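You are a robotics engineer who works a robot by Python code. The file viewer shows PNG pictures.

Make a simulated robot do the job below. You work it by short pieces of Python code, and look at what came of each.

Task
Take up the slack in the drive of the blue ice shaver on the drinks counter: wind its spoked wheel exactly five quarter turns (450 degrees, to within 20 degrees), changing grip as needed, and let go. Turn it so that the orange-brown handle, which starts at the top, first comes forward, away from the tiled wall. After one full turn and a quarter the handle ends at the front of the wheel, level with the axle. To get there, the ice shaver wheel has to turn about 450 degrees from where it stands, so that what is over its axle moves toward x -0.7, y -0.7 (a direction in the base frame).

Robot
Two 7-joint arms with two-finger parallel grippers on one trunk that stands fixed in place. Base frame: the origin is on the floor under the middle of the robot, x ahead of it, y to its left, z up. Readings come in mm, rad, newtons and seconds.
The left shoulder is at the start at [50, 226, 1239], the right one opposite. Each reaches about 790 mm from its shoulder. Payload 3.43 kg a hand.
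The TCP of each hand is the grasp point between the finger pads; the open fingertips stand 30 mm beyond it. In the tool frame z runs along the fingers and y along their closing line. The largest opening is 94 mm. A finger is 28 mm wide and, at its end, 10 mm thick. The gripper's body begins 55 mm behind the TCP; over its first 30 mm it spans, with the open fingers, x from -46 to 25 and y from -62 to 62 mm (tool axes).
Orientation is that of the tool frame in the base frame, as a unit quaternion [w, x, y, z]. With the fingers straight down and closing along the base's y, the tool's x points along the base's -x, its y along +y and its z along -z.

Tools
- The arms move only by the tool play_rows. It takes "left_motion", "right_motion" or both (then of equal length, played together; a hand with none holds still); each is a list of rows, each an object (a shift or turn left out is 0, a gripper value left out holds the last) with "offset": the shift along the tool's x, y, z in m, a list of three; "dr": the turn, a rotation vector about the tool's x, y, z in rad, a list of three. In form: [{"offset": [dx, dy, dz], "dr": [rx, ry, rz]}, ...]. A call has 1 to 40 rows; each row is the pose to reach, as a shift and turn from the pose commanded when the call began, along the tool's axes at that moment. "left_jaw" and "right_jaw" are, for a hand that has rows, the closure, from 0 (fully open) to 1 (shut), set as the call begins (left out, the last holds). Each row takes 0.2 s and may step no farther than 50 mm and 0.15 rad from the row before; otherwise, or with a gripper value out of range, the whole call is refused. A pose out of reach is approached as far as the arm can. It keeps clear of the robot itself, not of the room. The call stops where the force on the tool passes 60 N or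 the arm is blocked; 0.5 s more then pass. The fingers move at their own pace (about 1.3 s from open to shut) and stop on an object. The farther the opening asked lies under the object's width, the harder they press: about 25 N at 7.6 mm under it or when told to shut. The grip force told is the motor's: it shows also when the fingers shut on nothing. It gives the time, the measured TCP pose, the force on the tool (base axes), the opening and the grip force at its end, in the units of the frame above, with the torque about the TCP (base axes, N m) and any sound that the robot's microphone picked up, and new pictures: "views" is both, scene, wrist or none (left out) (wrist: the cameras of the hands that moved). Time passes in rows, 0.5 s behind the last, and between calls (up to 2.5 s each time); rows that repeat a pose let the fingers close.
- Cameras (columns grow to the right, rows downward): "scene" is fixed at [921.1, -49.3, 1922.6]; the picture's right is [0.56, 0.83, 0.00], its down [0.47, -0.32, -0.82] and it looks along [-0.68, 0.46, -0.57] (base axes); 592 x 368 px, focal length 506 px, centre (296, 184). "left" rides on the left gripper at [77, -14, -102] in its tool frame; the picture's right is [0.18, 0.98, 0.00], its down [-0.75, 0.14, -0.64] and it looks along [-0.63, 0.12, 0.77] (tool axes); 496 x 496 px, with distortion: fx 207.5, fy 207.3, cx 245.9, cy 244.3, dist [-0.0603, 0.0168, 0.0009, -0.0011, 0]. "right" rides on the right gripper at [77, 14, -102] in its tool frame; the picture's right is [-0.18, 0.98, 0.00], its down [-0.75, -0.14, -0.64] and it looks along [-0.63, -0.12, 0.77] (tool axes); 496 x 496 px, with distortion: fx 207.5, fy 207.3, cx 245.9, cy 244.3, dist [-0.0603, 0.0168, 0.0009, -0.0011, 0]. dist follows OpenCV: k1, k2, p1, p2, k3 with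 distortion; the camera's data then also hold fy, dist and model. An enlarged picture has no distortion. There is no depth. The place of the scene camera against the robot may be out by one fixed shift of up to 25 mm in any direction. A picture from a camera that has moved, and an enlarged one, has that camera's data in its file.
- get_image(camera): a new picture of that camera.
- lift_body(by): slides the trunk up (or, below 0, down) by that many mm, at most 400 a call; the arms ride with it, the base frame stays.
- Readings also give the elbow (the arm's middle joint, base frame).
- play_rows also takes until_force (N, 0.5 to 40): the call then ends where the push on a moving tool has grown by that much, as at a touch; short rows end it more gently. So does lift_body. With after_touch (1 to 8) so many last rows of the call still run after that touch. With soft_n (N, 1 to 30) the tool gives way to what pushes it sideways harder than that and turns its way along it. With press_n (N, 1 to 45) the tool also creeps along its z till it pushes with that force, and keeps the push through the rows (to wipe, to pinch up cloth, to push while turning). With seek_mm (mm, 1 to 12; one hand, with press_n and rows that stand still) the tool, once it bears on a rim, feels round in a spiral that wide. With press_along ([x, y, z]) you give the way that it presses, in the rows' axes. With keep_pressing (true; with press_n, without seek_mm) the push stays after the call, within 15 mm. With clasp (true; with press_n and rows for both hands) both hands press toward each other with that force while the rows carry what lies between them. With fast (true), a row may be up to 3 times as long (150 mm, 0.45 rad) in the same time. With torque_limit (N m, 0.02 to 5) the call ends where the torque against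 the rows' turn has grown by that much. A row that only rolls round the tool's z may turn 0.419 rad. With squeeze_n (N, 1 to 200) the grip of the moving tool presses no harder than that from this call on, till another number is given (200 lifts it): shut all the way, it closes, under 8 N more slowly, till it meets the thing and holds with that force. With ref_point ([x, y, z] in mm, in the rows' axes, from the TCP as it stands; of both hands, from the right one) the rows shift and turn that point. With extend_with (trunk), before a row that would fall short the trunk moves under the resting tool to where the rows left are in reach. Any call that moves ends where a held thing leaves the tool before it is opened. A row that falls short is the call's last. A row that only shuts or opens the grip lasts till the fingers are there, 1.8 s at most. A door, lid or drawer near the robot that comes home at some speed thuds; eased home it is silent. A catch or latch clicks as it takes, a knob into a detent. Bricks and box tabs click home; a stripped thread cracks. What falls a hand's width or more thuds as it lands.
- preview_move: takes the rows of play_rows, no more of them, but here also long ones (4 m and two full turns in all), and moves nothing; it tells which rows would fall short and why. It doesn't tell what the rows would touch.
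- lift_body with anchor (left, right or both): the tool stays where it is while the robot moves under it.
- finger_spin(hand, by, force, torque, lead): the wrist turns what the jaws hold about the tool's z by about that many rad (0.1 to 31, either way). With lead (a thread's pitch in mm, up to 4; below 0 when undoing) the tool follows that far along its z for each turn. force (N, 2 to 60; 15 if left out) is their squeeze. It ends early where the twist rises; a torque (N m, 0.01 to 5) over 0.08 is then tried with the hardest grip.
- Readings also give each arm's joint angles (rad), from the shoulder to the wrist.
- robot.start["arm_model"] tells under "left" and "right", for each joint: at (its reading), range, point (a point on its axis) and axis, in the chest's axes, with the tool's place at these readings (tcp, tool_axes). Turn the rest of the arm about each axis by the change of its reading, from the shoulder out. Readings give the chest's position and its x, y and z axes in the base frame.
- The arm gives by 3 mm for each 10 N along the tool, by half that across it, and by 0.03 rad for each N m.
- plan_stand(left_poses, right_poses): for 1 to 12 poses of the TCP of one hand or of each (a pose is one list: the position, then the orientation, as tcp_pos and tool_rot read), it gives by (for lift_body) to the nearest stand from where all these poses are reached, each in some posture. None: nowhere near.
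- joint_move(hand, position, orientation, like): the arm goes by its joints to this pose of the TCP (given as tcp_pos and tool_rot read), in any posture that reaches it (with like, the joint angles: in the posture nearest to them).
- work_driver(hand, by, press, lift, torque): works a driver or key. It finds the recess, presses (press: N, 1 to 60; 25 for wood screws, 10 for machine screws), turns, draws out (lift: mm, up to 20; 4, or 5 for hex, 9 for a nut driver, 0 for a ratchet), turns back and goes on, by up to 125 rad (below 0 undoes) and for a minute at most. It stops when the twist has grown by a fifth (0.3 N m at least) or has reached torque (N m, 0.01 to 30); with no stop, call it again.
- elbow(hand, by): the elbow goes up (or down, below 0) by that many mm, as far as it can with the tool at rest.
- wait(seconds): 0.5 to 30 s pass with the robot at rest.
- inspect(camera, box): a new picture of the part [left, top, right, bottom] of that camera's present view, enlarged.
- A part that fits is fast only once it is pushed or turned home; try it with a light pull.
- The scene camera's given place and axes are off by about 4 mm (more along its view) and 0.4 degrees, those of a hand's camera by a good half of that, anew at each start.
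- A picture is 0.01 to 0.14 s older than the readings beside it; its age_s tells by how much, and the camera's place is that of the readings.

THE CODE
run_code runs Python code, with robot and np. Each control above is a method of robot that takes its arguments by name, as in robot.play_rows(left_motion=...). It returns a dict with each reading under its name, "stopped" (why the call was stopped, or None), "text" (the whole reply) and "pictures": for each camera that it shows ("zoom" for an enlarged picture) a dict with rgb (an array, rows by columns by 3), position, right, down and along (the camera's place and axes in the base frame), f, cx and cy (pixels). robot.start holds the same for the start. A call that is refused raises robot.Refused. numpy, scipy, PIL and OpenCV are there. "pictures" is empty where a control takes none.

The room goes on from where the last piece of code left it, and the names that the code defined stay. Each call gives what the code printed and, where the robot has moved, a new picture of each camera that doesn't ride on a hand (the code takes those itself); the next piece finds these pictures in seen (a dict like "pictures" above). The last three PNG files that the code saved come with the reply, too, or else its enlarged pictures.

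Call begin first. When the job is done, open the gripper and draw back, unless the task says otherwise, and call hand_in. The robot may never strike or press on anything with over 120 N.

Request:
begin()

```text
The code runs in /workdir/runs/start0.
time_s: 0.0
left_tcp_pos: [380.7, 226.6, 1318.9]
left_tool_rot: [0.0, 0.001, 1.0, 0.0]
left_force: [-0.3, 0.4, -0.9]
left_wrist_torque: [-0.02, 0.0, 0.02]
left_grip_width: 93.7
left_grip_force: 0.0
left_joint angles: [-0.44, 2.419, 0.941, 1.691, -0.782, 1.721, -2.382]
left_elbow: [160.9, 414.3, 1449.8]
right_tcp_pos: [283.5, 1.2, 1489.4]
right_tool_rot: [0.003, 0.001, 1.0, 0.003]
right_force: [-0.2, -0.2, 0.8]
right_wrist_torque: [-0.04, 0.0, 0.01]
right_grip_width: 94.1
right_grip_force: 0.0
right_joint angles: [2.96, -0.047, -2.203, 0.974, -0.133, 2.011, -2.264]
right_elbow: [112.6, -195.6, 1536.9]
trunk travel left (down, up): [-267.0, 0.0]
chest position: [-0.4, -0.4, 1238.8]
chest axes: [[1.0, 0.0, 0.0], [0.0, 1.0, 0.0], [0.0, 0.0, 1.0]]
at 0 s; pictures: scene
```

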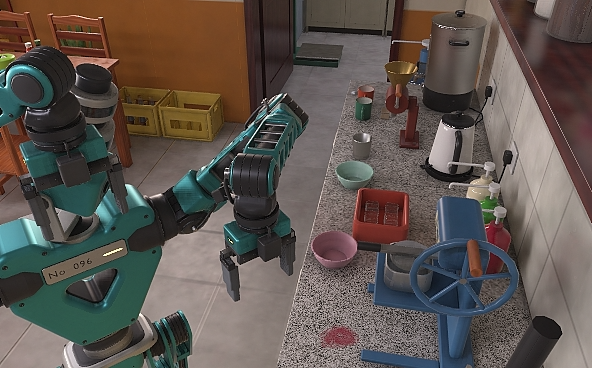

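```python
import numpy as np, json
from PIL import Image
print({k:v for k,v in robot.start.items() if k not in('pictures','text')})
r=robot.inspect(camera='scene',box=[350,180,560,368])
z=r['pictures']; print(z.keys())
for k,v in z.items():
    print({a:b for a,b in v.items() if a!='rgb'}, v['rgb'].shape)
    Image.fromarray(v['rgb']).save('z.png')
for c in ['left','right']:
    r=robot.get_image(camera=c)
    v=r['pictures'][c]
    print({a:b for a,b in v.items() if a!='rgb'})
    Image.fromarray(v['rgb']).save(c+'.png')
```

```text
{'stopped': None, 'time_s': 0.0, 'left_tcp_pos': [380.7, 226.6, 1318.9], 'left_tool_rot': [0.0, 0.001, 1.0, 0.0], 'left_force': [-0.3, 0.4, -0.9], 'left_wrist_torque': [-0.02, 0.0, 0.02], 'left_grip_width': 93.7, 'left_grip_force': 0.0, 'left_joint angles': [-0.44, 2.419, 0.941, 1.691, -0.782, 1.721, -2.382], 'left_elbow': [160.9, 414.3, 1449.8], 'right_tcp_pos': [283.5, 1.2, 1489.4], 'right_tool_rot': [0.003, 0.001, 1.0, 0.003], 'right_force': [-0.2, -0.2, 0.8], 'right_wrist_torque': [-0.04, 0.0, 0.01], 'right_grip_width': 94.1, 'right_grip_force': 0.0, 'right_joint angles': [2.96, -0.047, -2.203, 0.974, -0.133, 2.011, -2.264], 'right_elbow': [112.6, -195.6, 1536.9], 'trunk travel left (down, up)': [-267.0, 0.0], 'chest position': [-0.4, -0.4, 1238.8], 'chest axes': [[1.0, 0.0, 0.0], [0.0, 1.0, 0.0], [0.0, 0.0, 1.0]], 'arm_model': {'left': {'at': [-0.4393, 2.41885, 0.94091, 1.6914, -0.78103, 1.72159, -2.38272], 'range': [[-1.15192, 2.96706], [-0.40143, 2.56563], [-2.56563, 2.56563], [0.03491, 2.51327], [-2.86234, 2.86234], [-2.00713, 2.00713], [-3.00197, 3.00197]], 'point': [[50.0, 161.2, 0.0], [50.0, 225.6, 0.0], [79.1, 285.9, 61.9], [162.1, 414.4, 210.9], [237.7, 362.0, 239.0], [380.9, 225.8, 269.0], [380.9, 225.8, 214.0]], 'axis': [[0.0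, -1.0, 0.0], [0.9051, 0.0, -0.4253], [-0.319, -0.6614, -0.6788], [0.5657, 0.4418, -0.6963], [-0.7165, 0.6813, -0.1499], [0.6891, 0.7247, -0.0002], [0.0003, 0.0, 1.0]], 'slides': [False, False, False, False, False, False, False], 'tcp': [380.9, 225.8, 79.0], 'tool_axes': [[-1.0, 0.0013, 0.0003], [0.0013, 1.0, 0.0], [-0.0003, 0.0, -1.0]]}, 'right': {'at': [2.96008, -0.0473, -2.20278, 0.97477, -0.13282, 2.00992, -2.26387], 'range': [[-1.15192, 2.96706], [-0.40143, 2.56563], [-2.56563, 2.56563], [0.03491, 2.51327], [-2.86234, 2.86234], [-2.00713, 2.00713], [-3.00197, 3.00197]], 'point': [[50.0, -161.2, 0.0], [50.0, -225.6, 0.0], [66.4, -221.3, 89.5], [116.3, -195.2, 295.6], [167.0, -138.2, 354.1], [282.3, 0.5, 440.6], [282.6, 0.7, 385.6]], 'axis': [[0.0, -1.0, 0.0], [0.9836, 0.0, -0.1806], [0.1804, 0.0472, 0.9825], [-0.7986, 0.5901, 0.1182], [0.5764, 0.6934, 0.4323], [-0.7686, 0.6397, -0.0013], [0.006, 0.0052, -1.0]], 'slides': [False, False, False, False, False, False, False], 'tcp': [283.4, 1.4, 250.6], 'tool_axes': [[-1.0, 0.001, -0.006], [0.0009, 1.0, 0.0052], [0.006, 0.0052, -1.0]]}}}
dict_keys(['zoom'])
{'position': array([ 921.1,  -49.3, 1922.6]), 'right': array([0.5562, 0.831 , 0.    ]), 'down': array([ 0.471 , -0.3153, -0.8239]), 'along': array([-0.6847,  0.4582, -0.5668]), 'f': 989.6, 'cx': 12.6, 'cy': 7.8, 'age_s': 0.048} (368, 592, 3)
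{'position': array([ 304.9,  211.6, 1420.5]), 'right': array([-1.825e-01,  9.832e-01,  2.000e-04]), 'down': array([0.7544, 0.14  , 0.6413]), 'along': array([ 0.6305,  0.1171, -0.7673]), 'f': 207.5, 'cx': 245.9, 'cy': 244.3, 'fy': 207.3, 'dist': array([-0.0603,  0.0168,  0.0009, -0.0011,  0.    ]), 'model': 'radial', 'age_s': 0.025}
{'position': array([ 205.9,   15.7, 1591.1]), 'right': array([0.1846, 0.9828, 0.0078]), 'down': array([ 0.7499, -0.146 ,  0.6452]), 'along': array([ 0.6352, -0.1132, -0.764 ]), 'f': 207.5, 'cx': 245.9, 'cy': 244.3, 'fy': 207.3, 'dist': array([-0.0603,  0.0168,  0.0009, -0.0011,  0.    ]), 'model': 'radial', 'age_s': 0.031}
at 0 s; pictures: z.png, left.png, right.png
```

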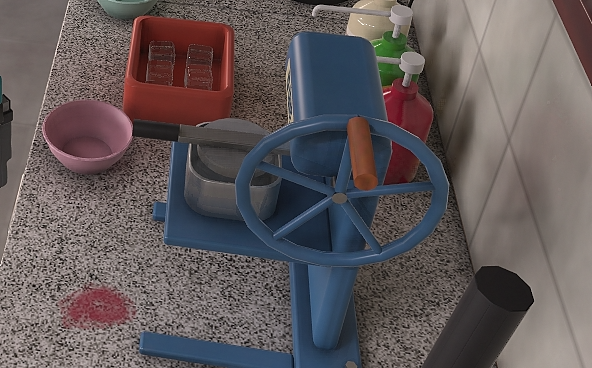

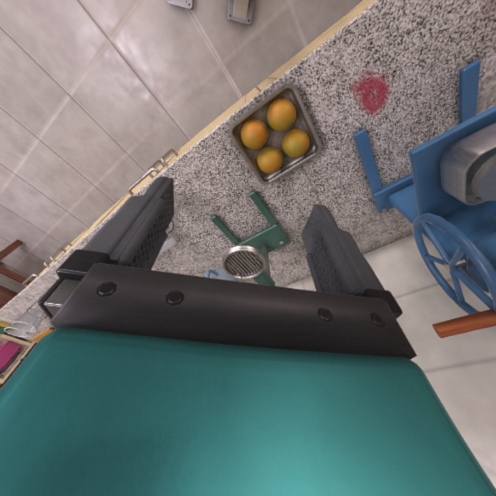

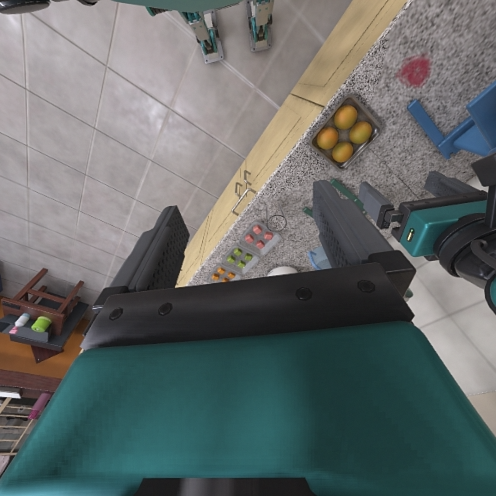

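```python
import cv2
from scipy.spatial.transform import Rotation as Rot
def ray(p,u,v):
    if 'dist' in p and p.get('dist') is not None:
        K=np.array([[p['f'],0,p['cx']],[0,p['fy'],p['cy']],[0,0,1]])
        x,y=cv2.undistortPoints(np.array([[[u,v]]],float),K,np.array(p['dist']))[0,0]
    else:
        x=(u-p['cx'])/p['f']; y=(v-p['cy'])/p['f']
    d=np.array(p['along'])+x*np.array(p['right'])+y*np.array(p['down'])
    return np.array(p['position'],float), d/np.linalg.norm(d)
def proj(p,X):
    X=np.atleast_2d(X)-np.array(p['position'])
    c=np.stack([X@p['right'],X@p['down'],X@p['along']],1)
    x=c[:,0]/c[:,2]; y=c[:,1]/c[:,2]
    if 'dist' in p and p.get('dist') is not None:
        k1,k2,p1,p2,k3=p['dist']; r2=x*x+y*y
        s=1+k1*r2+k2*r2**2+k3*r2**3
        x,y=x*s+2*p1*x*y+p2*(r2+2*x*x), y*s+p1*(r2+2*y*y)+2*p2*x*y
        return np.stack([p['f']*x+p['cx'],p['fy']*y+p['cy']],1)
    return np.stack([p['f']*x+p['cx'],p['f']*y+p['cy']],1)
def tri(rs):
    A=np.zeros((3,3));b=np.zeros(3)
    for o,d in rs:
        M=np.eye(3)-np.outer(d,d);A+=M;b+=M@o
    X=np.linalg.solve(A,b)
    return X,[float(np.linalg.norm((np.eye(3)-np.outer(d,d))@(X-o))) for o,d in rs]
def zoom(cam,box,name):
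    p=robot.inspect(camera=cam,box=box)['pictures']['zoom']
    Image.fromarray(p['rgb']).save(name+'.png'); return p
S0=zoom('scene',[395,225,535,325],'s0')
L0=zoom('left',[346,195,496,345],'l0')
S1=zoom('scene',[420,250,592,368],'s1')
for p in (S0,L0): print({a:b for a,b in p.items() if a!='rgb'},p['rgb'].shape)
```

```text
{'position': array([ 921.1,  -49.3, 1922.6]), 'right': array([0.5562, 0.831 , 0.    ]), 'down': array([ 0.471 , -0.3153, -0.8239]), 'along': array([-0.6847,  0.4582, -0.5668]), 'f': 1860.4, 'cx': -325.9, 'cy': -150.9, 'age_s': 0.048} (368, 592, 3)
{'position': array([ 304.9,  211.6, 1420.5]), 'right': array([-1.825e-01,  9.832e-01,  2.000e-04]), 'down': array([0.7544, 0.14  , 0.6413]), 'along': array([ 0.6305,  0.1171, -0.7673]), 'f': 627.6, 'cx': -307.8, 'cy': 166.7, 'age_s': 0.025} (496, 496, 3)
at 0 s; pictures: s0.png, l0.png, s1.png
```

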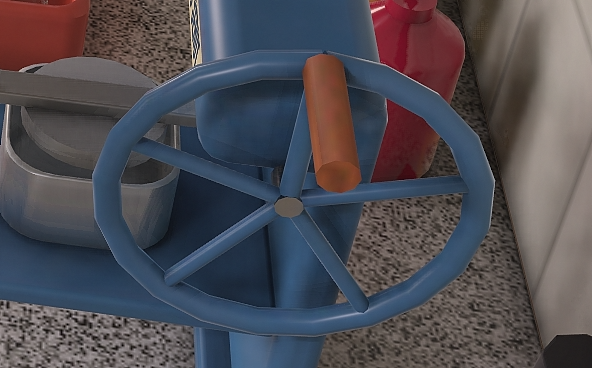

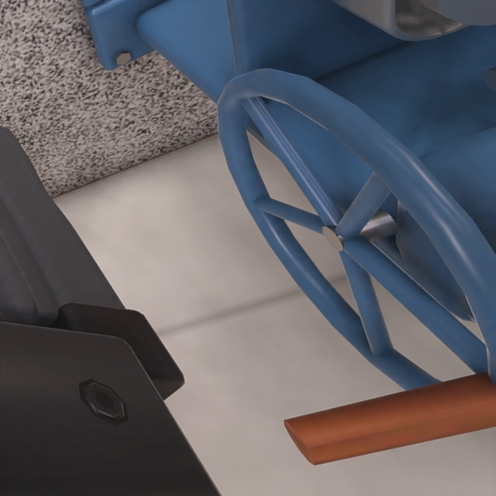

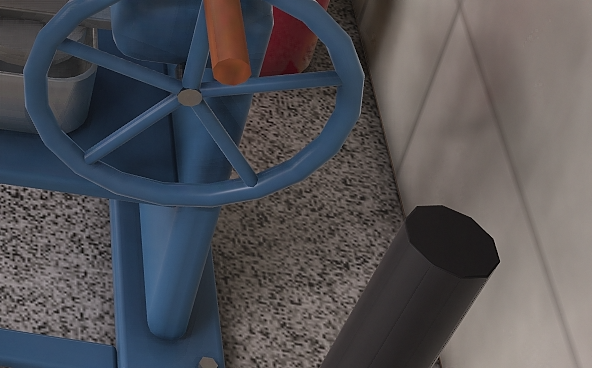

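```python
hub,e=tri([ray(S0,289,207),ray(L0,333,238)]);print('hub',hub,e)
tip,e=tri([ray(S0,338,176),ray(L0,299,442)]);print('tip',tip,e)
for n,a,b in [('s1',(168,280),(245,100)),('s2',(363,308),(258,203)),('s3',(466,184),(381,352)),('s4',(136,145),(385,178))]:
    X,e=tri([ray(S0,*a),ray(L0,*b)]);print(n,X,e,np.linalg.norm(X-hub))
```

```text
hub [ 499.89615973  640.2551072  1167.54078508] [7.998601320576015, 7.998601320576121]
tip [ 556.77176559  582.52578073 1268.97677987] [8.125342392345209, 8.12534239234568]
s1 [ 458.08567158  603.17881505 1093.50525068] [8.456770295663269, 8.456770295663327] 92.75790378140194
s2 [ 535.81253776  680.79226465 1092.59215221] [9.076570826171192, 9.076570826170977] 92.46915656205263
s3 [ 559.54809283  704.19300357 1198.74082936] [8.115193054536261, 8.115193054536334] 92.84314986910803
s4 [ 436.57324586  580.68886031 1196.98218589] [7.14383039769246, 7.143830397692072] 91.7863021980607
at 0 s; pictures: none, as the robot has not moved
```

```python
def q2R(q): return Rot.from_quat([q[1],q[2],q[3],q[0]]).as_matrix()
def R2q(R):
    q=Rot.from_matrix(R).as_quat(); return [float(q[3]),float(q[0]),float(q[1]),float(q[2])]
last=robot.start
def pose(r=None):
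    r=r or last
    return np.array(r['left_tcp_pos'],float), q2R(r['left_tool_rot'])
def rows_from(p0,R0,poses):
    return [{'offset':[float(x) for x in R0.T@(p-p0)/1000],'dr':[float(x) for x in Rot.from_matrix(R0.T@R).as_rotvec()]} for p,R in poses]
def interp(p0,R0,p1,R1,step=25,astep=0.1):
    rv=Rot.from_matrix(R0.T@R1).as_rotvec()
    n=int(max(1,np.ceil(np.linalg.norm(p1-p0)/step),np.ceil(np.linalg.norm(rv)/astep)))
    return [(p0+(p1-p0)*i/n,R0@Rot.from_rotvec(rv*i/n).as_matrix()) for i in range(1,n+1)]
def show(r):
    print('stop',r['stopped'],'t',r.get('time_s'),'pos',r['left_tcp_pos'],'F',r['left_force'],'T',r['left_wrist_torque'],'w',r['left_grip_width'],'gf',r['left_grip_force'])
    print('  q',r['left_joint angles'],'elbow',r['left_elbow'],'chest',r.get('chest position'), {k:v for k,v in r.items() if 'sound' in k})
def goto(p1,R1,step=25,astep=0.1,**kw):
    global last
    p0,R0=pose()
    rows=rows_from(p0,R0,interp(p0,R0,np.array(p1,float),R1,step,astep))
    last=robot.play_rows(left_motion=rows,**kw); show(last); return last
def snap(name,cam='left'):
    p=robot.get_image(camera=cam)['pictures'][cam]
    Image.fromarray(p['rgb']).resize((992,992) if cam!='scene' else (1184,736),Image.LANCZOS).save(name+'.png'); return p
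Rz=lambda d: Rot.from_euler('z',d,degrees=True).as_matrix()
p0,R0=pose()
V={}
goto(p0,Rz(45)@R0); V['a']=snap('va')
goto(p0,Rz(135)@R0); V['b']=snap('vb')
print(last['text'])
```

```text
stop None t 2.1 pos [381.2, 226.6, 1318.8] F [0.3, -0.2, 0.0] T [0.0, 0.0, 0.02] w 93.7 gf 0.1
  q [-0.365, 2.468, 0.822, 1.691, -0.723, 1.667, -1.653] elbow [151.8, 406.6, 1466.1] chest [-0.4, -0.3, 1239.3] {}
stop None t 5.7 pos [380.6, 227.0, 1319.4] F [-0.7, -1.0, 0.3] T [0.01, -0.01, -0.02] w 93.7 gf 0.0
  q [-0.363, 2.466, 0.824, 1.689, -0.721, 1.67, -0.084] elbow [149.0, 406.0, 1464.5] chest [-0.4, -0.4, 1238.6] {}
time_s: 5.7
left_tcp_pos: [380.6, 227.0, 1319.4]
left_tool_rot: [0.001, 0.924, -0.384, 0.0]
left_force: [-0.7, -1.0, 0.3]
left_wrist_torque: [0.01, -0.01, -0.02]
left_grip_width: 93.7
left_grip_force: 0.0
left_joint angles: [-0.363, 2.466, 0.824, 1.689, -0.721, 1.67, -0.084]
left_elbow: [149.0, 406.0, 1464.5]
right_tcp_pos: [283.5, 1.3, 1489.4]
right_tool_rot: [0.003, 0.001, 1.0, 0.003]
right_force: [0.2, -0.5, 0.3]
right_wrist_torque: [0.01, -0.03, 0.03]
right_grip_width: 94.1
right_grip_force: 0.1
right_joint angles: [2.96, -0.047, -2.203, 0.972, -0.133, 2.011, -2.264]
right_elbow: [112.6, -195.6, 1536.9]
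left joints allow a turn about the tool's z of: [3.142, -3.142]
trunk travel left (down, up): [-267.0, 0.0]
chest position: [-0.4, -0.4, 1238.6]
chest axes: [[1.0, 0.0, 0.0], [0.0, 1.0, 0.0], [0.0, 0.0, 1.0]]
at 6 s; pictures: scene, va.png, vb.png
```

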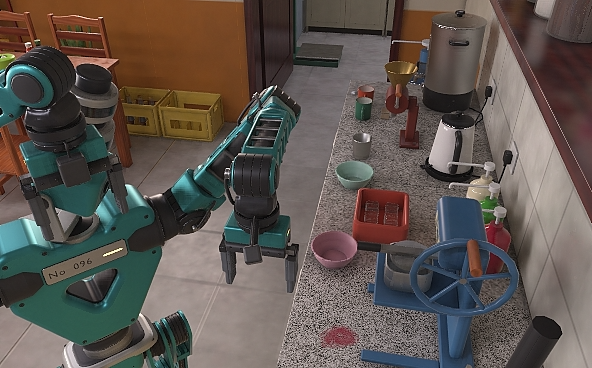

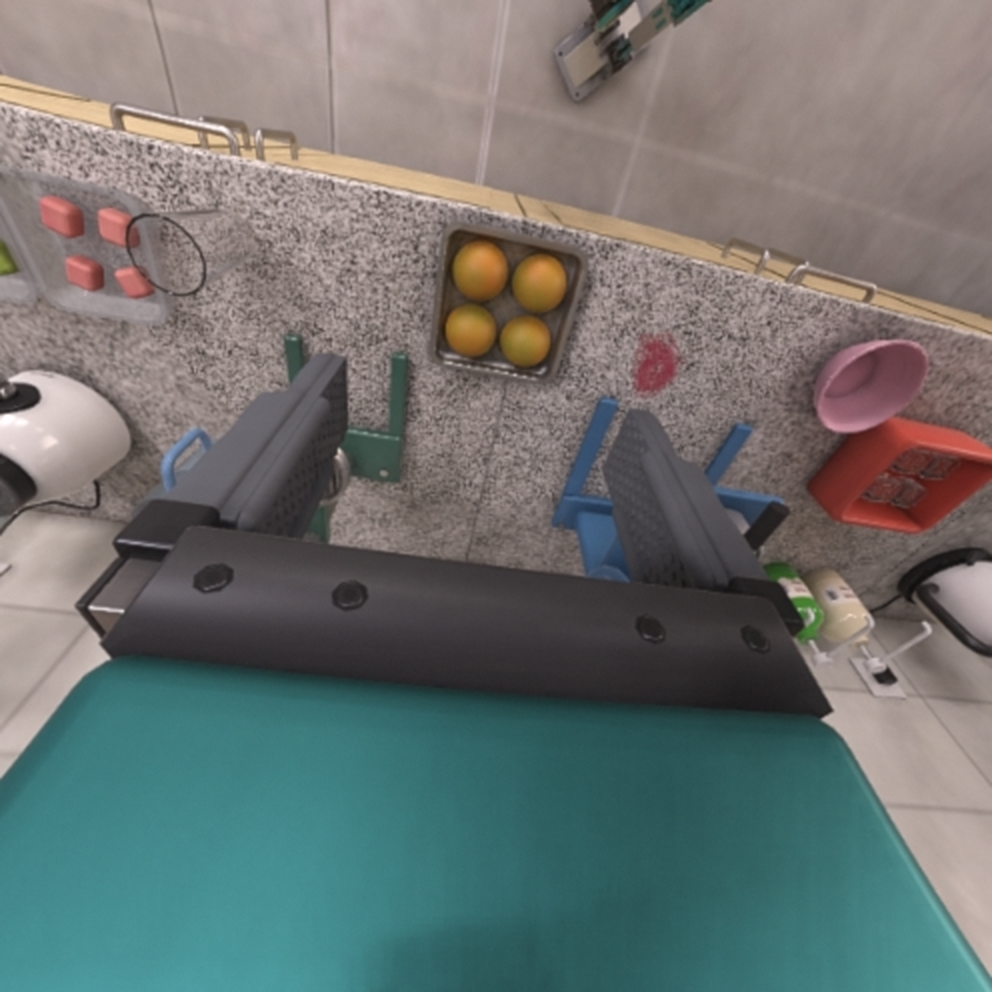

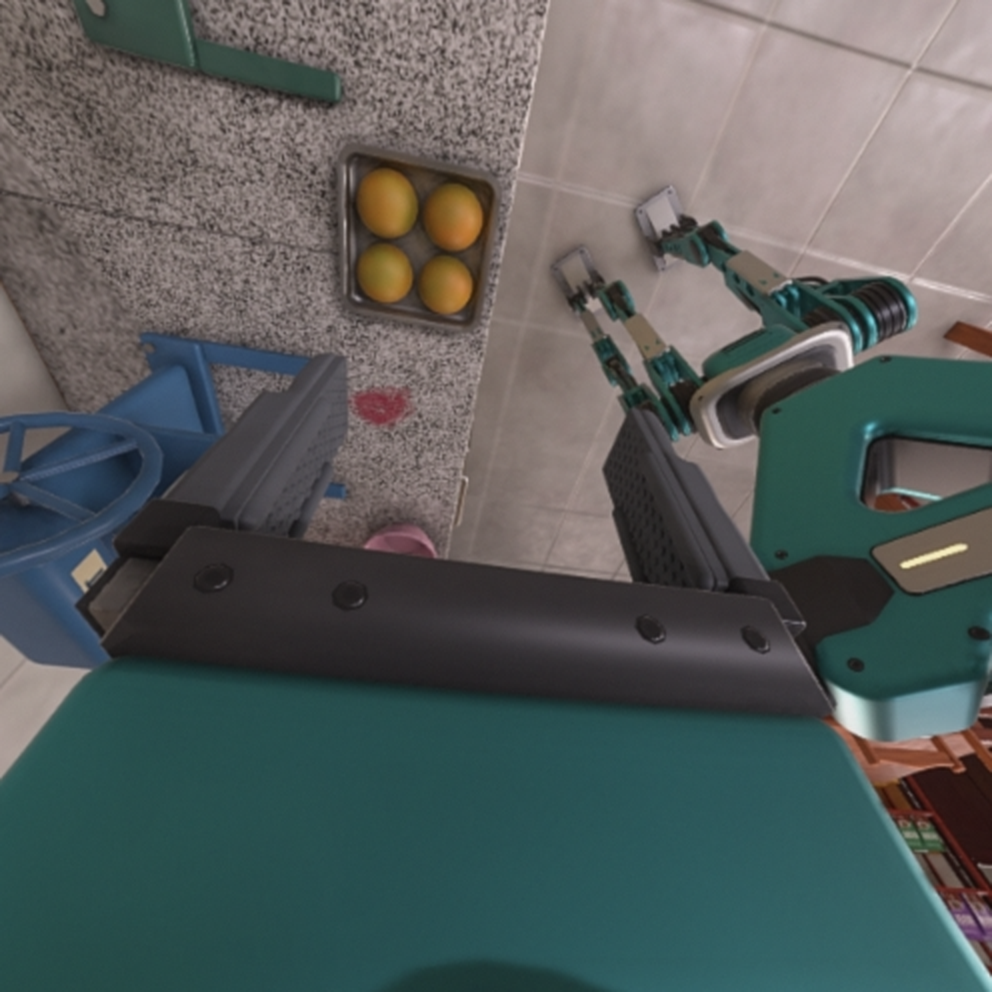

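```python
a=np.array([1,-1,0])/2**.5; w=np.array([1,1,0])/2**.5; Z=np.array([0,0,1.])
def Rt(pitch,yaw=0,a=a):
    ww=np.cross(Z,a)
    Rh=np.stack([a,-Z,ww],1)
    return Rot.from_rotvec(np.radians(pitch)*a).as_matrix()@Rz(yaw)@Rh
def preview(poses):
    p0,R0=pose()
    r=robot.preview_move(left_motion=rows_from(p0,R0,poses)); print(r['text']); return r
p0,R0=pose()
print(np.round(Rt(-90),2),np.round(R0,2))
preview(interp(p0,R0,np.array([450,410,1280.]),Rt(-35)))
```

```text
[[ 0.71 -0.71  0.  ]
 [-0.71 -0.71  0.  ]
 [-0.   -0.   -1.  ]] [[ 0.71 -0.71 -0.  ]
 [-0.71 -0.71 -0.  ]
 [ 0.    0.   -1.  ]]
every row is in reach
at 6 s; pictures: scene
```

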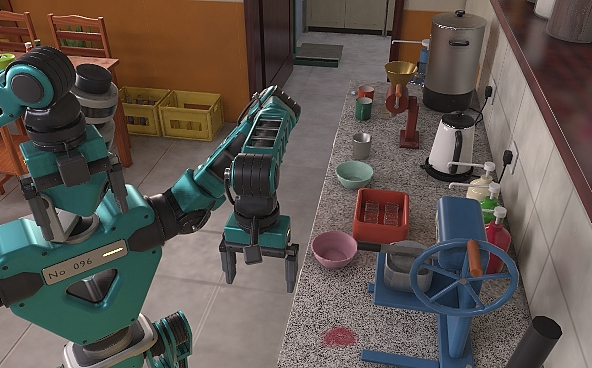

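```python
goto([450,410,1280.],Rt(-35)); V['c']=snap('vc')
```

```text
stop None t 8.1 pos [449.9, 408.9, 1279.9] F [0.2, -0.8, 0.9] T [-0.01, -0.02, 0.0] w 93.7 gf 0.1
  q [-0.157, 2.206, 0.405, 2.094, -1.908, 1.379, 0.049] elbow [96.1, 464.4, 1420.8] chest [-0.4, 0.3, 1237.8] {}
at 8 s; pictures: scene, vc.png
```

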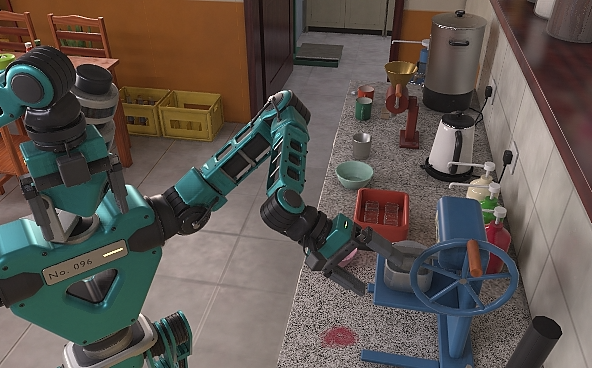

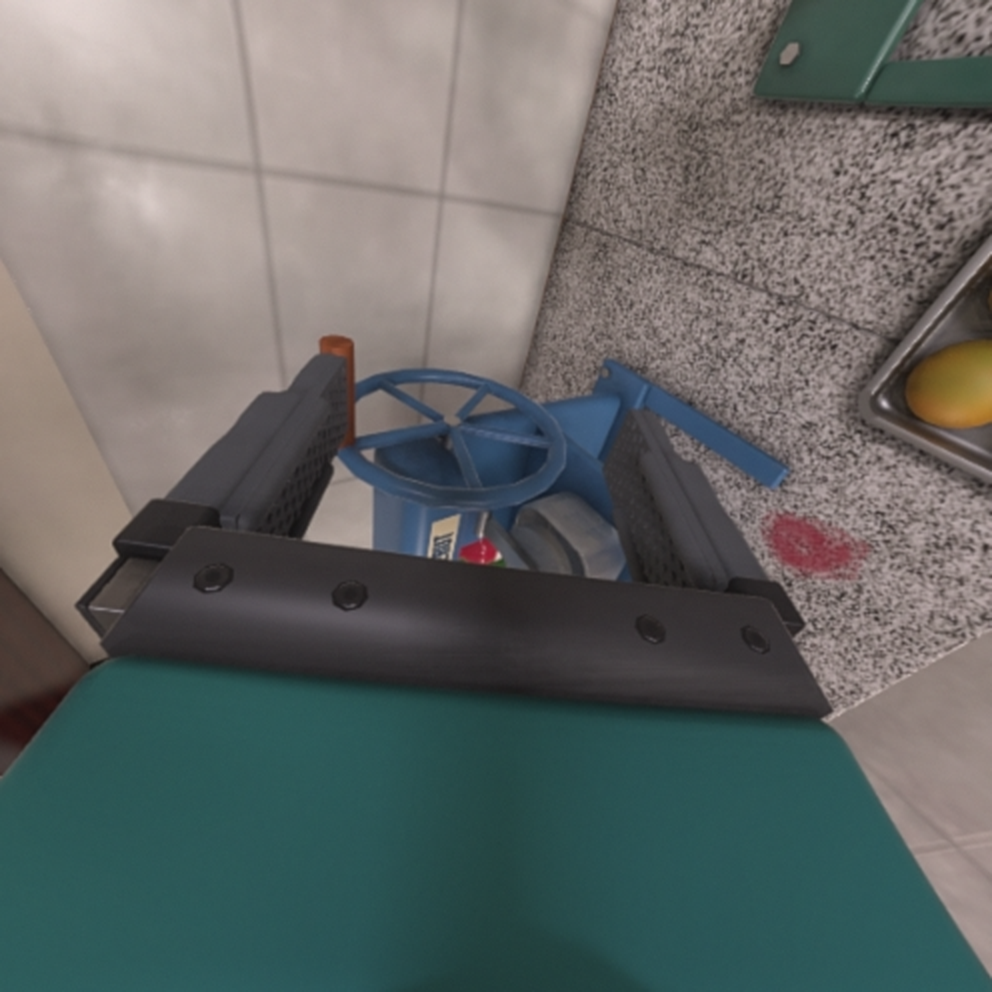

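```python
Lc=zoom('left',[150,145,300,295],'lc')
goto([480,370,1260.],Rt(-25,-30)); V['d']=snap('vd')
```

```text
stop None t 9.6 pos [480.4, 371.5, 1259.3] F [0.7, 0.6, -0.7] T [-0.01, 0.03, -0.02] w 93.7 gf 0.1
  q [-0.093, 1.861, 0.312, 2.251, -2.344, 1.0, -0.007] elbow [79.2, 519.2, 1329.4] chest [-0.3, 0.5, 1237.8] {}
at 10 s; pictures: scene, lc.png, vd.png
```

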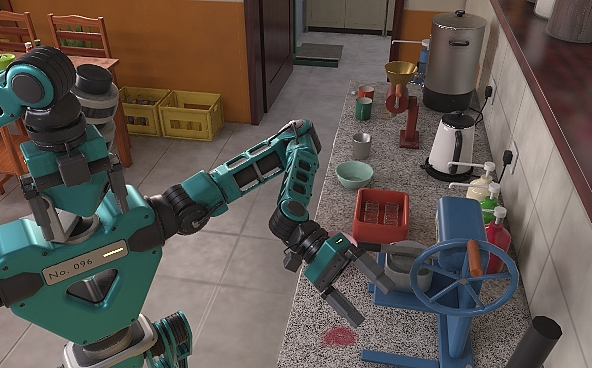

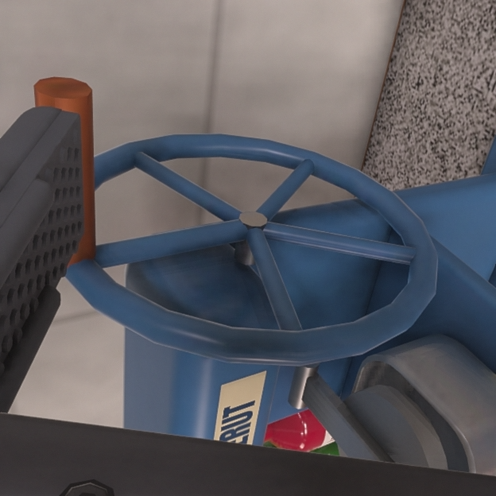

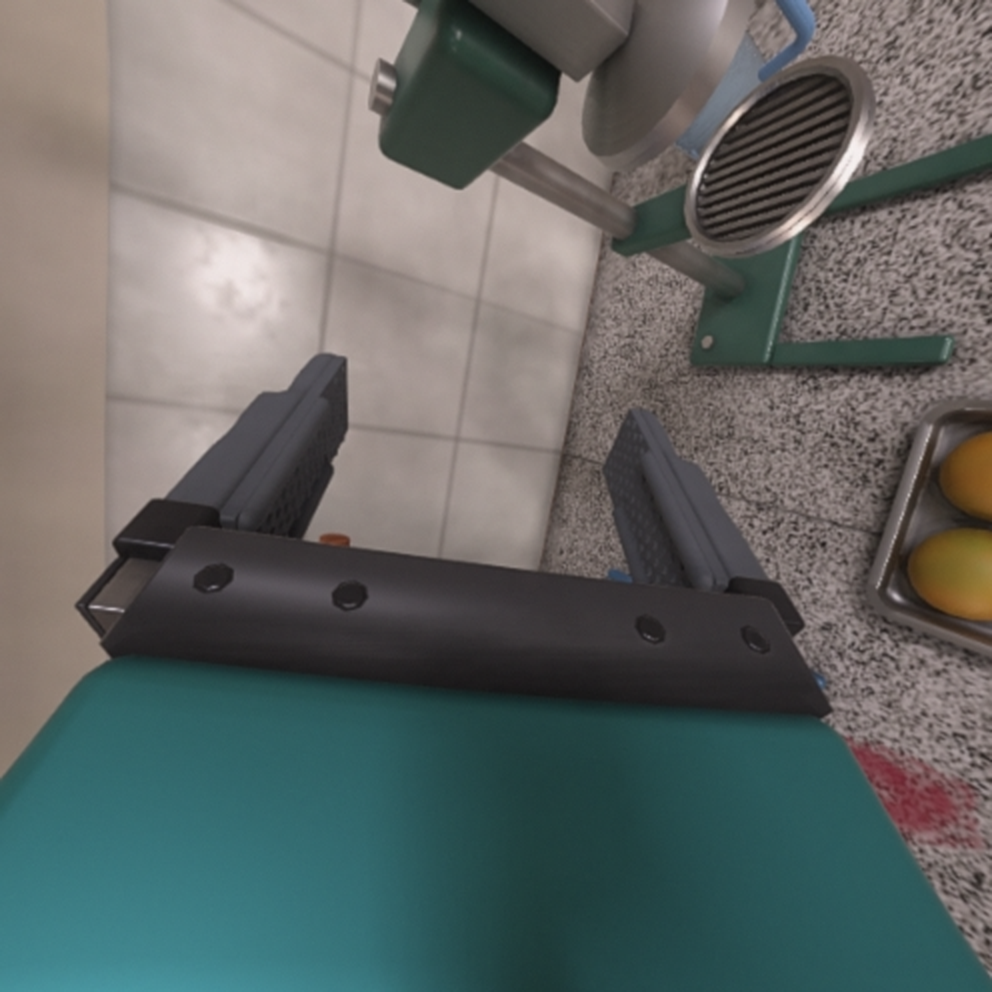

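```python
h=lambda u,v:((u+.5)/2-.5,(v+.5)/2-.5)
def aw(X): return np.round([X@a,X@w,X[2]],1)
for n,c,d in [('bolt',(790,53),(707,342)),('tile',(442,196),(458,438)),('corner',(565,214),(562,453))]:
    X,e=tri([ray(V['c'],*h(*c)),ray(V['d'],*h(*d))]);print(n,X.round(1),aw(X),e)
hub,e=tri([ray(Lc,253,219),ray(L0,333,238)]);print('hub',hub,aw(hub),e)
tip,e=tri([ray(Lc,63,88),ray(L0,299,442)]);print('tip',tip,aw(tip),e)
for n,c,b in [('s1',(412,254),(245,100)),('s2',(308,165),(258,203)),('s3',(138,157),(381,352)),('s4',(291,330),(385,178))]:
    X,e=tri([ray(Lc,*c),ray(L0,*b)]);print(n,aw(X),e,np.linalg.norm(X-hub))
for n in 'cd': print(n,aw(V[n]['position']))
o,d=ray(seen['scene'],546,326)
for z in (1200,1250,1300,1350,1400,1450,1500): print(z,aw(o+d*(z-o[2])/d[2]))
```

```text
bolt [718.6 406.8 884.5] [220.4 795.8 884.5] [1.3683582147565543, 1.3683582147563977]
tile [ 770.8  688.2 1063. ] [  58.4 1031.6 1063. ] [0.06943364538570859, 0.06943364538546377]
corner [756.3 672.2 884.9] [  59.5 1010.1  884.9] [2.847515688726232, 2.8475156887264346]
hub [ 502.39694175  635.13686775 1160.82022303] [ -93.9  804.4 1160.8] [0.8998897052268345, 0.8998897052269472]
tip [ 560.92153141  579.93767545 1261.83641613] [ -13.4  806.7 1261.8] [0.19155198560453277, 0.19155198560442407]
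s1 [ -95.5  745.  1088.9] [1.0348613635014152, 1.0348613635012762] 93.22580268694463
s2 [ -95.5  854.9 1087.4] [0.6323509030902499, 0.6323509030902055] 89.15445296619062
s3 [ -98.8  897.9 1189.2] [1.0080098339278514, 1.0080098339283354] 97.8949922318675
s4 [ -96.2  715.9 1192. ] [0.9682748053714134, 0.9682748053712505] 93.76248439293327
c [ 104.2  530.6 1350.3]
d [  94.7  493.1 1326.8]
1200 [   9.   938.6 1200. ]
1250 [  55.9  916.3 1250. ]
1300 [ 102.7  894.  1300. ]
1350 [ 149.6  871.7 1350. ]
1400 [ 196.4  849.4 1400. ]
1450 [ 243.3  827.2 1450. ]
1500 [ 290.1  804.9 1500. ]
at 10 s; pictures: none, as the robot has not moved
```

```python
def P(A,W,Zz): return A*a+W*w+Zz*Z
goto(P(20,700,1270),Rt(-35,15)); V['e']=snap('ve')
goto(P(20,690,1170),Rt(-10,20)); V['f']=snap('vf')
```

```text
stop None t 11.7 pos [508.3, 479.7, 1269.1] F [0.8, 0.2, -0.8] T [0.01, -0.01, -0.01] w 93.7 gf 0.0
  q [-0.461, 2.354, 0.422, 1.695, -1.901, 1.389, -0.03] elbow [162.7, 434.5, 1428.5] chest [-0.1, -0.0, 1239.7] {}
stop None t 13.2 pos [499.7, 475.2, 1169.0] F [-0.5, -0.4, 0.3] T [0.01, 0.0, -0.05] w 93.7 gf 0.0
  q [-0.796, 2.409, 0.333, 1.892, -2.443, 1.606, 0.682] elbow [228.0, 423.7, 1385.8] chest [-0.2, -0.3, 1239.5] {}
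at 13 s; pictures: scene, ve.png, vf.png
```

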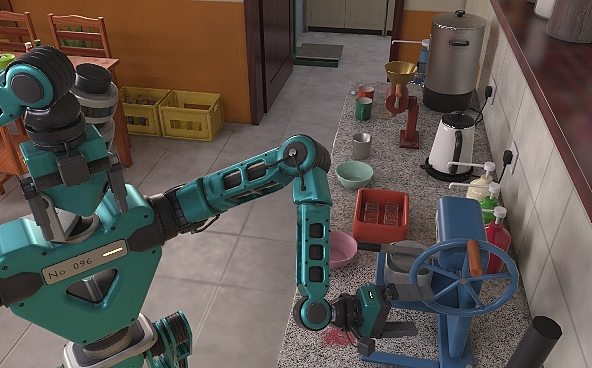

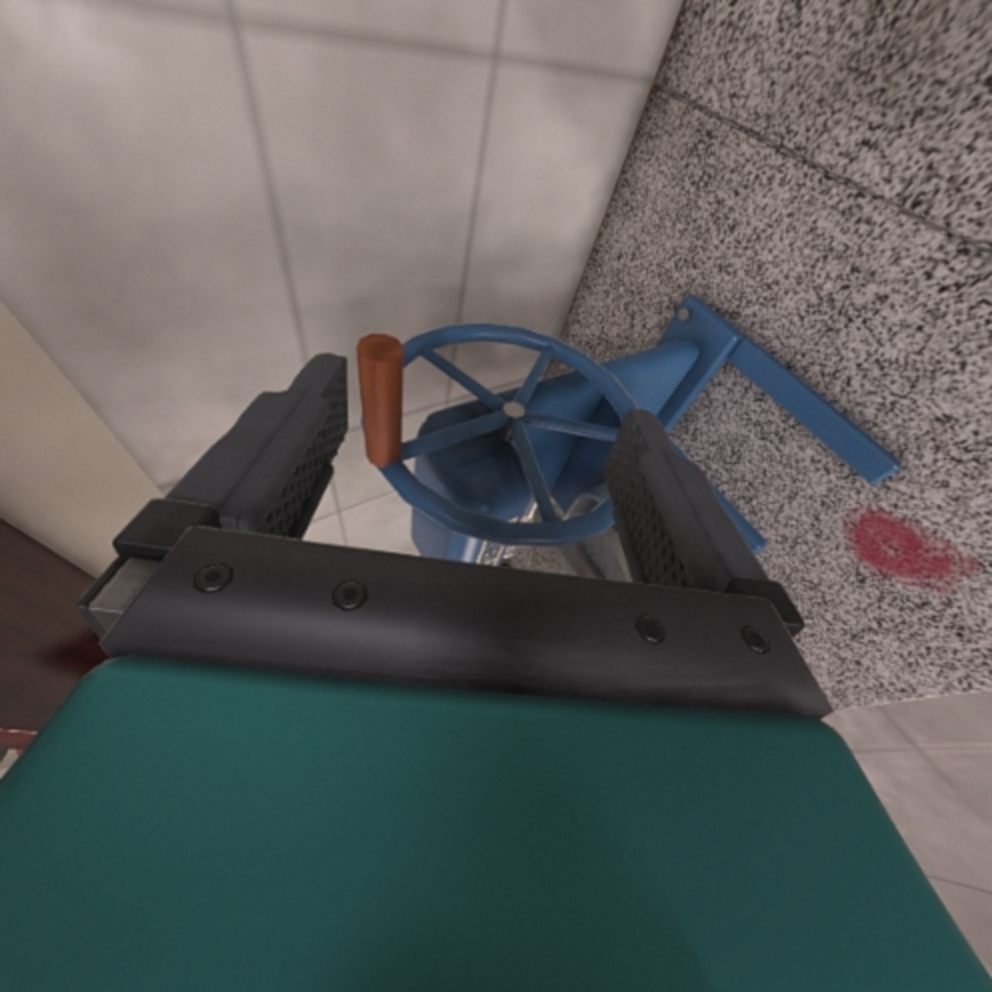

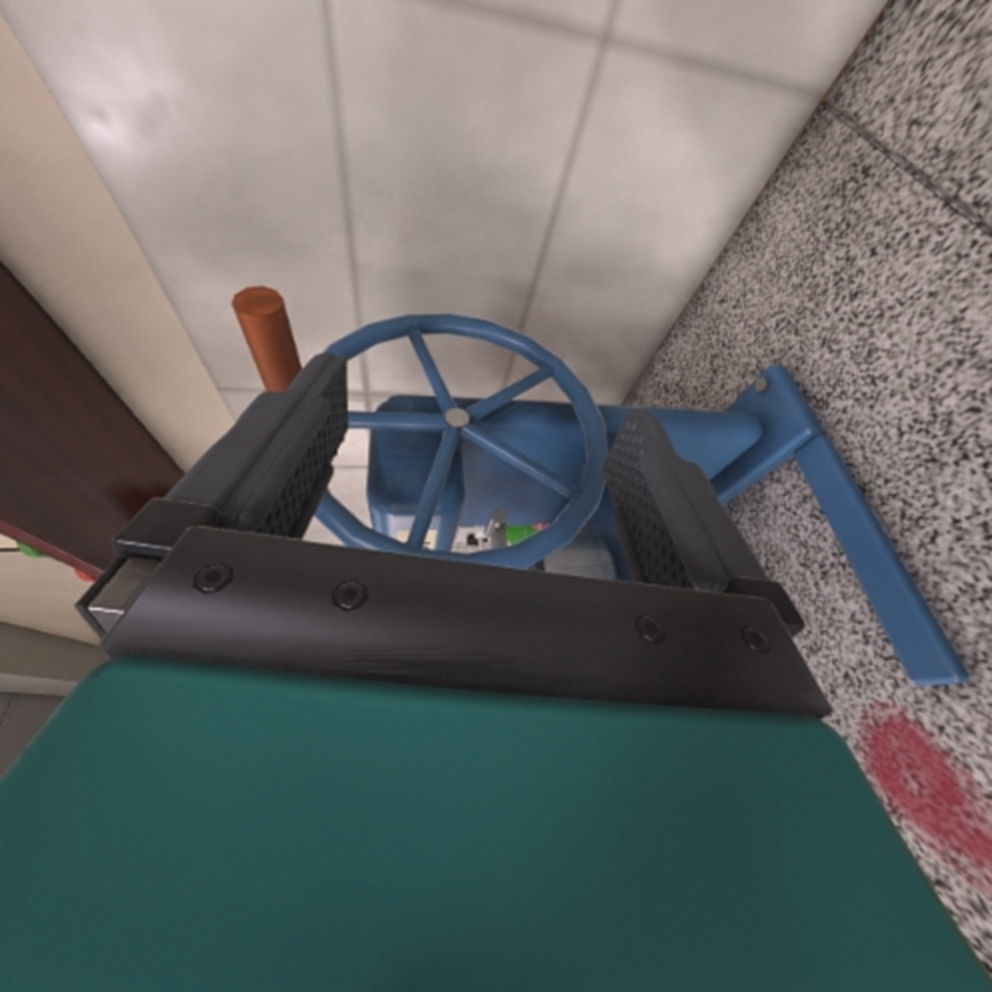

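```python
hubr=[ray(Lc,253,219),ray(L0,333,238),ray(V['e'],*h(513,409)),ray(V['f'],*h(456,417))]
hub,e=tri(hubr);print('hub',aw(hub),np.round(e,1))
tipr=[ray(Lc,63,88),ray(L0,299,442),ray(V['e'],*h(379,347)),ray(V['f'],*h(257,301))]
tip,e=tri(tipr);print('tip',aw(tip),np.round(e,1))
print('hub ef',aw(tri(hubr[1:])[0]),'tip',aw(tri(tipr[1:])[0]))
# foot strip direction
for n,c,d in [('foot end',(899,467),(966,681)),('foot root',(743,338),(822,436)),('corner',(688,296),(778,366)),('bolt',(683,313),(760,384))]:
    X,e=tri([ray(V['e'],*h(*c)),ray(V['f'],*h(*d))]);print(n,aw(X),np.round(e,1))
def overlay(p,C,ax,R,name,sc=2,th=0,tube=8.5):
    im=cv2.resize(p['rgb'],None,fx=sc,fy=sc,interpolation=cv2.INTER_CUBIC).copy()
    ww=np.cross(Z,ax)
    t=np.radians(np.arange(0,360,5))
    pts=C+R*(np.outer(np.cos(t),Z)-np.outer(np.sin(t),ww))
    tt=np.radians(th)
    pts=[pts]+[C+np.outer(np.linspace(0,R,10),np.cos(tt+k*2*np.pi/5)*Z-np.sin(tt+k*2*np.pi/5)*ww) for k in range(5)]
    pts.append(C+R*(np.cos(tt)*Z-np.sin(tt)*ww)+np.outer(np.linspace(0,86,10),ax))
    for u,v in proj(p,np.vstack(pts)):
        cv2.circle(im,(int(round((u+.5)*sc-.5)),int(round((v+.5)*sc-.5))),1,(255,255,0),-1)
    if name: Image.fromarray(im).save(name+'.png')
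    return im
C=hub-6*a
overlay(V['f'],C,a,101,'o1');overlay(Lc,C,a,101,'o2');overlay(L0,C,a,101,'o3')
```

```text
hub [ -92.1  802.1 1162.8] [1.2 1.1 0.8 1.3]
tip [ -11.1  801.5 1264.1] [0.8 1.4 0.6 1.5]
hub ef [ -92.4  802.6 1163. ] tip [ -11.2  801.8 1264.4]
foot end [-97.3 606.9 846.7] [0.6 0.6]
foot root [-96.7 801.5 846.6] [0.5 0.5]
corner [-97.7 885.6 847.3] [0.3 0.3]
bolt [-104.8  867.3  872. ] [0.6 0.6]
at 13 s; pictures: o1.png, o2.png, o3.png
```

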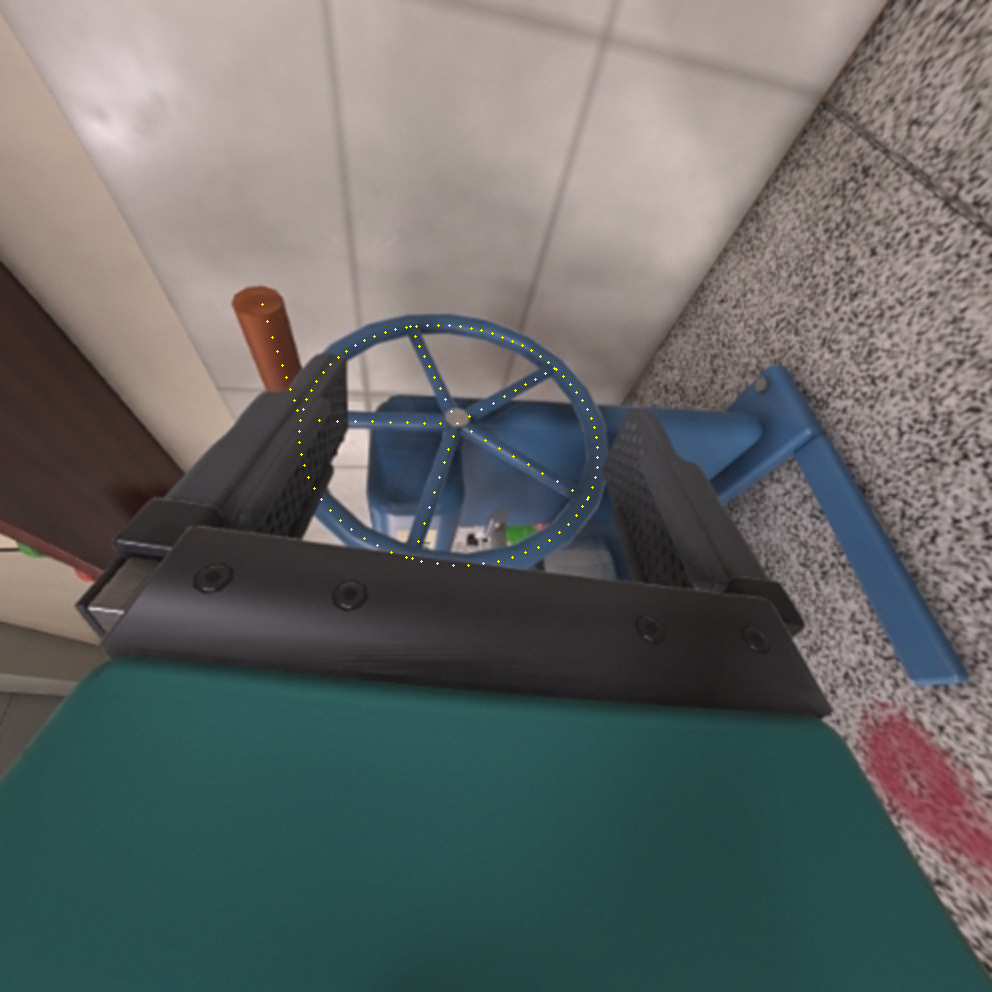

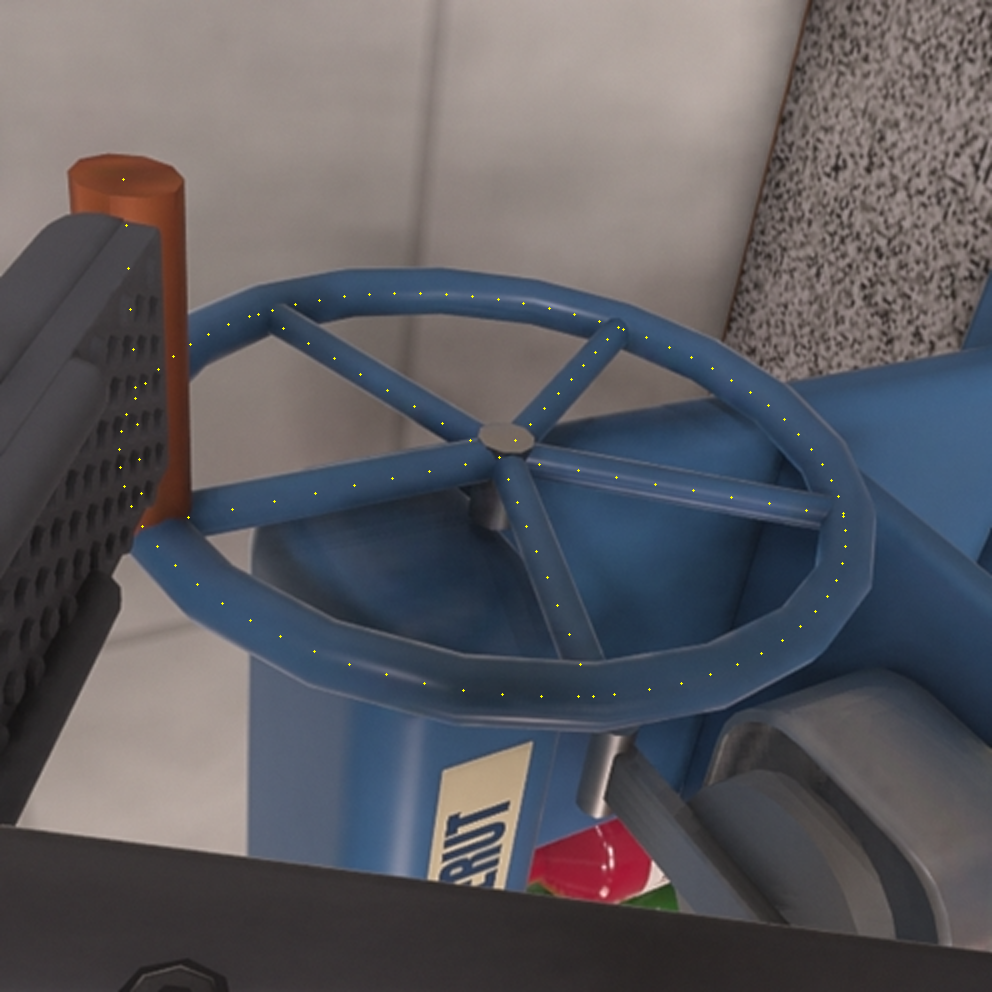

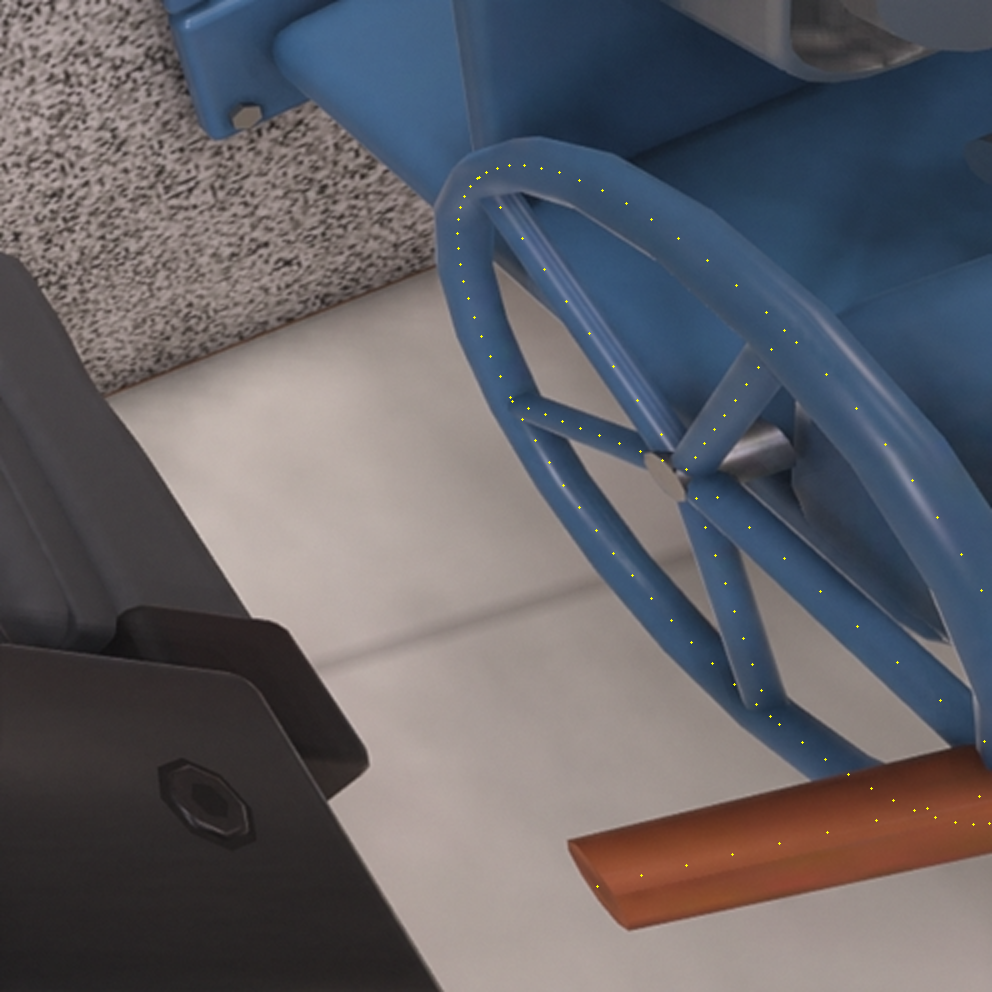

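```python
CW,CZ,RH,GA,YAW=802.3,1163.0,101.3,-40.0,15
def H(th,A=None): 
    t=np.radians(th); return P(GA if A is None else A,CW-RH*np.sin(t),CZ+RH*np.cos(t))
R=Rt(-50,YAW); pre=H(0)-70*R[:,2]
goto(pre,R); V['g']=snap('vg')
poses=[]
for k in range(10):
    th=45*k; pt={4:-45,5:-35,6:-35,7:-45}.get(k%8,-50)
    poses+=[(H(th),Rt(pt,YAW)),(H(th+22.5),Rt(pt+22.5,YAW)),(H(th+45),Rt(pt+45,YAW))]
preview(poses[:21])
```

```text
stop None t 15.3 pos [524.7, 552.6, 1319.2] F [0.6, -0.3, -0.5] T [0.03, 0.01, -0.02] w 93.7 gf 0.0
  q [-0.567, 2.365, 0.534, 1.145, -1.592, 1.421, -0.635] elbow [187.3, 431.5, 1416.6] chest [0.5, -0.2, 1239.0] {}
left hand would fall short: row 15, 16, 18, 19 (row 15: joint 1, 2 at its end (1 is at the shoulder); short by 21.0 mm and 0.209 rad; another posture of the arm reaches the last pose; with extend_with the robot looks for a place from which the rows are in reach)
at 15 s; pictures: scene, vg.png
```

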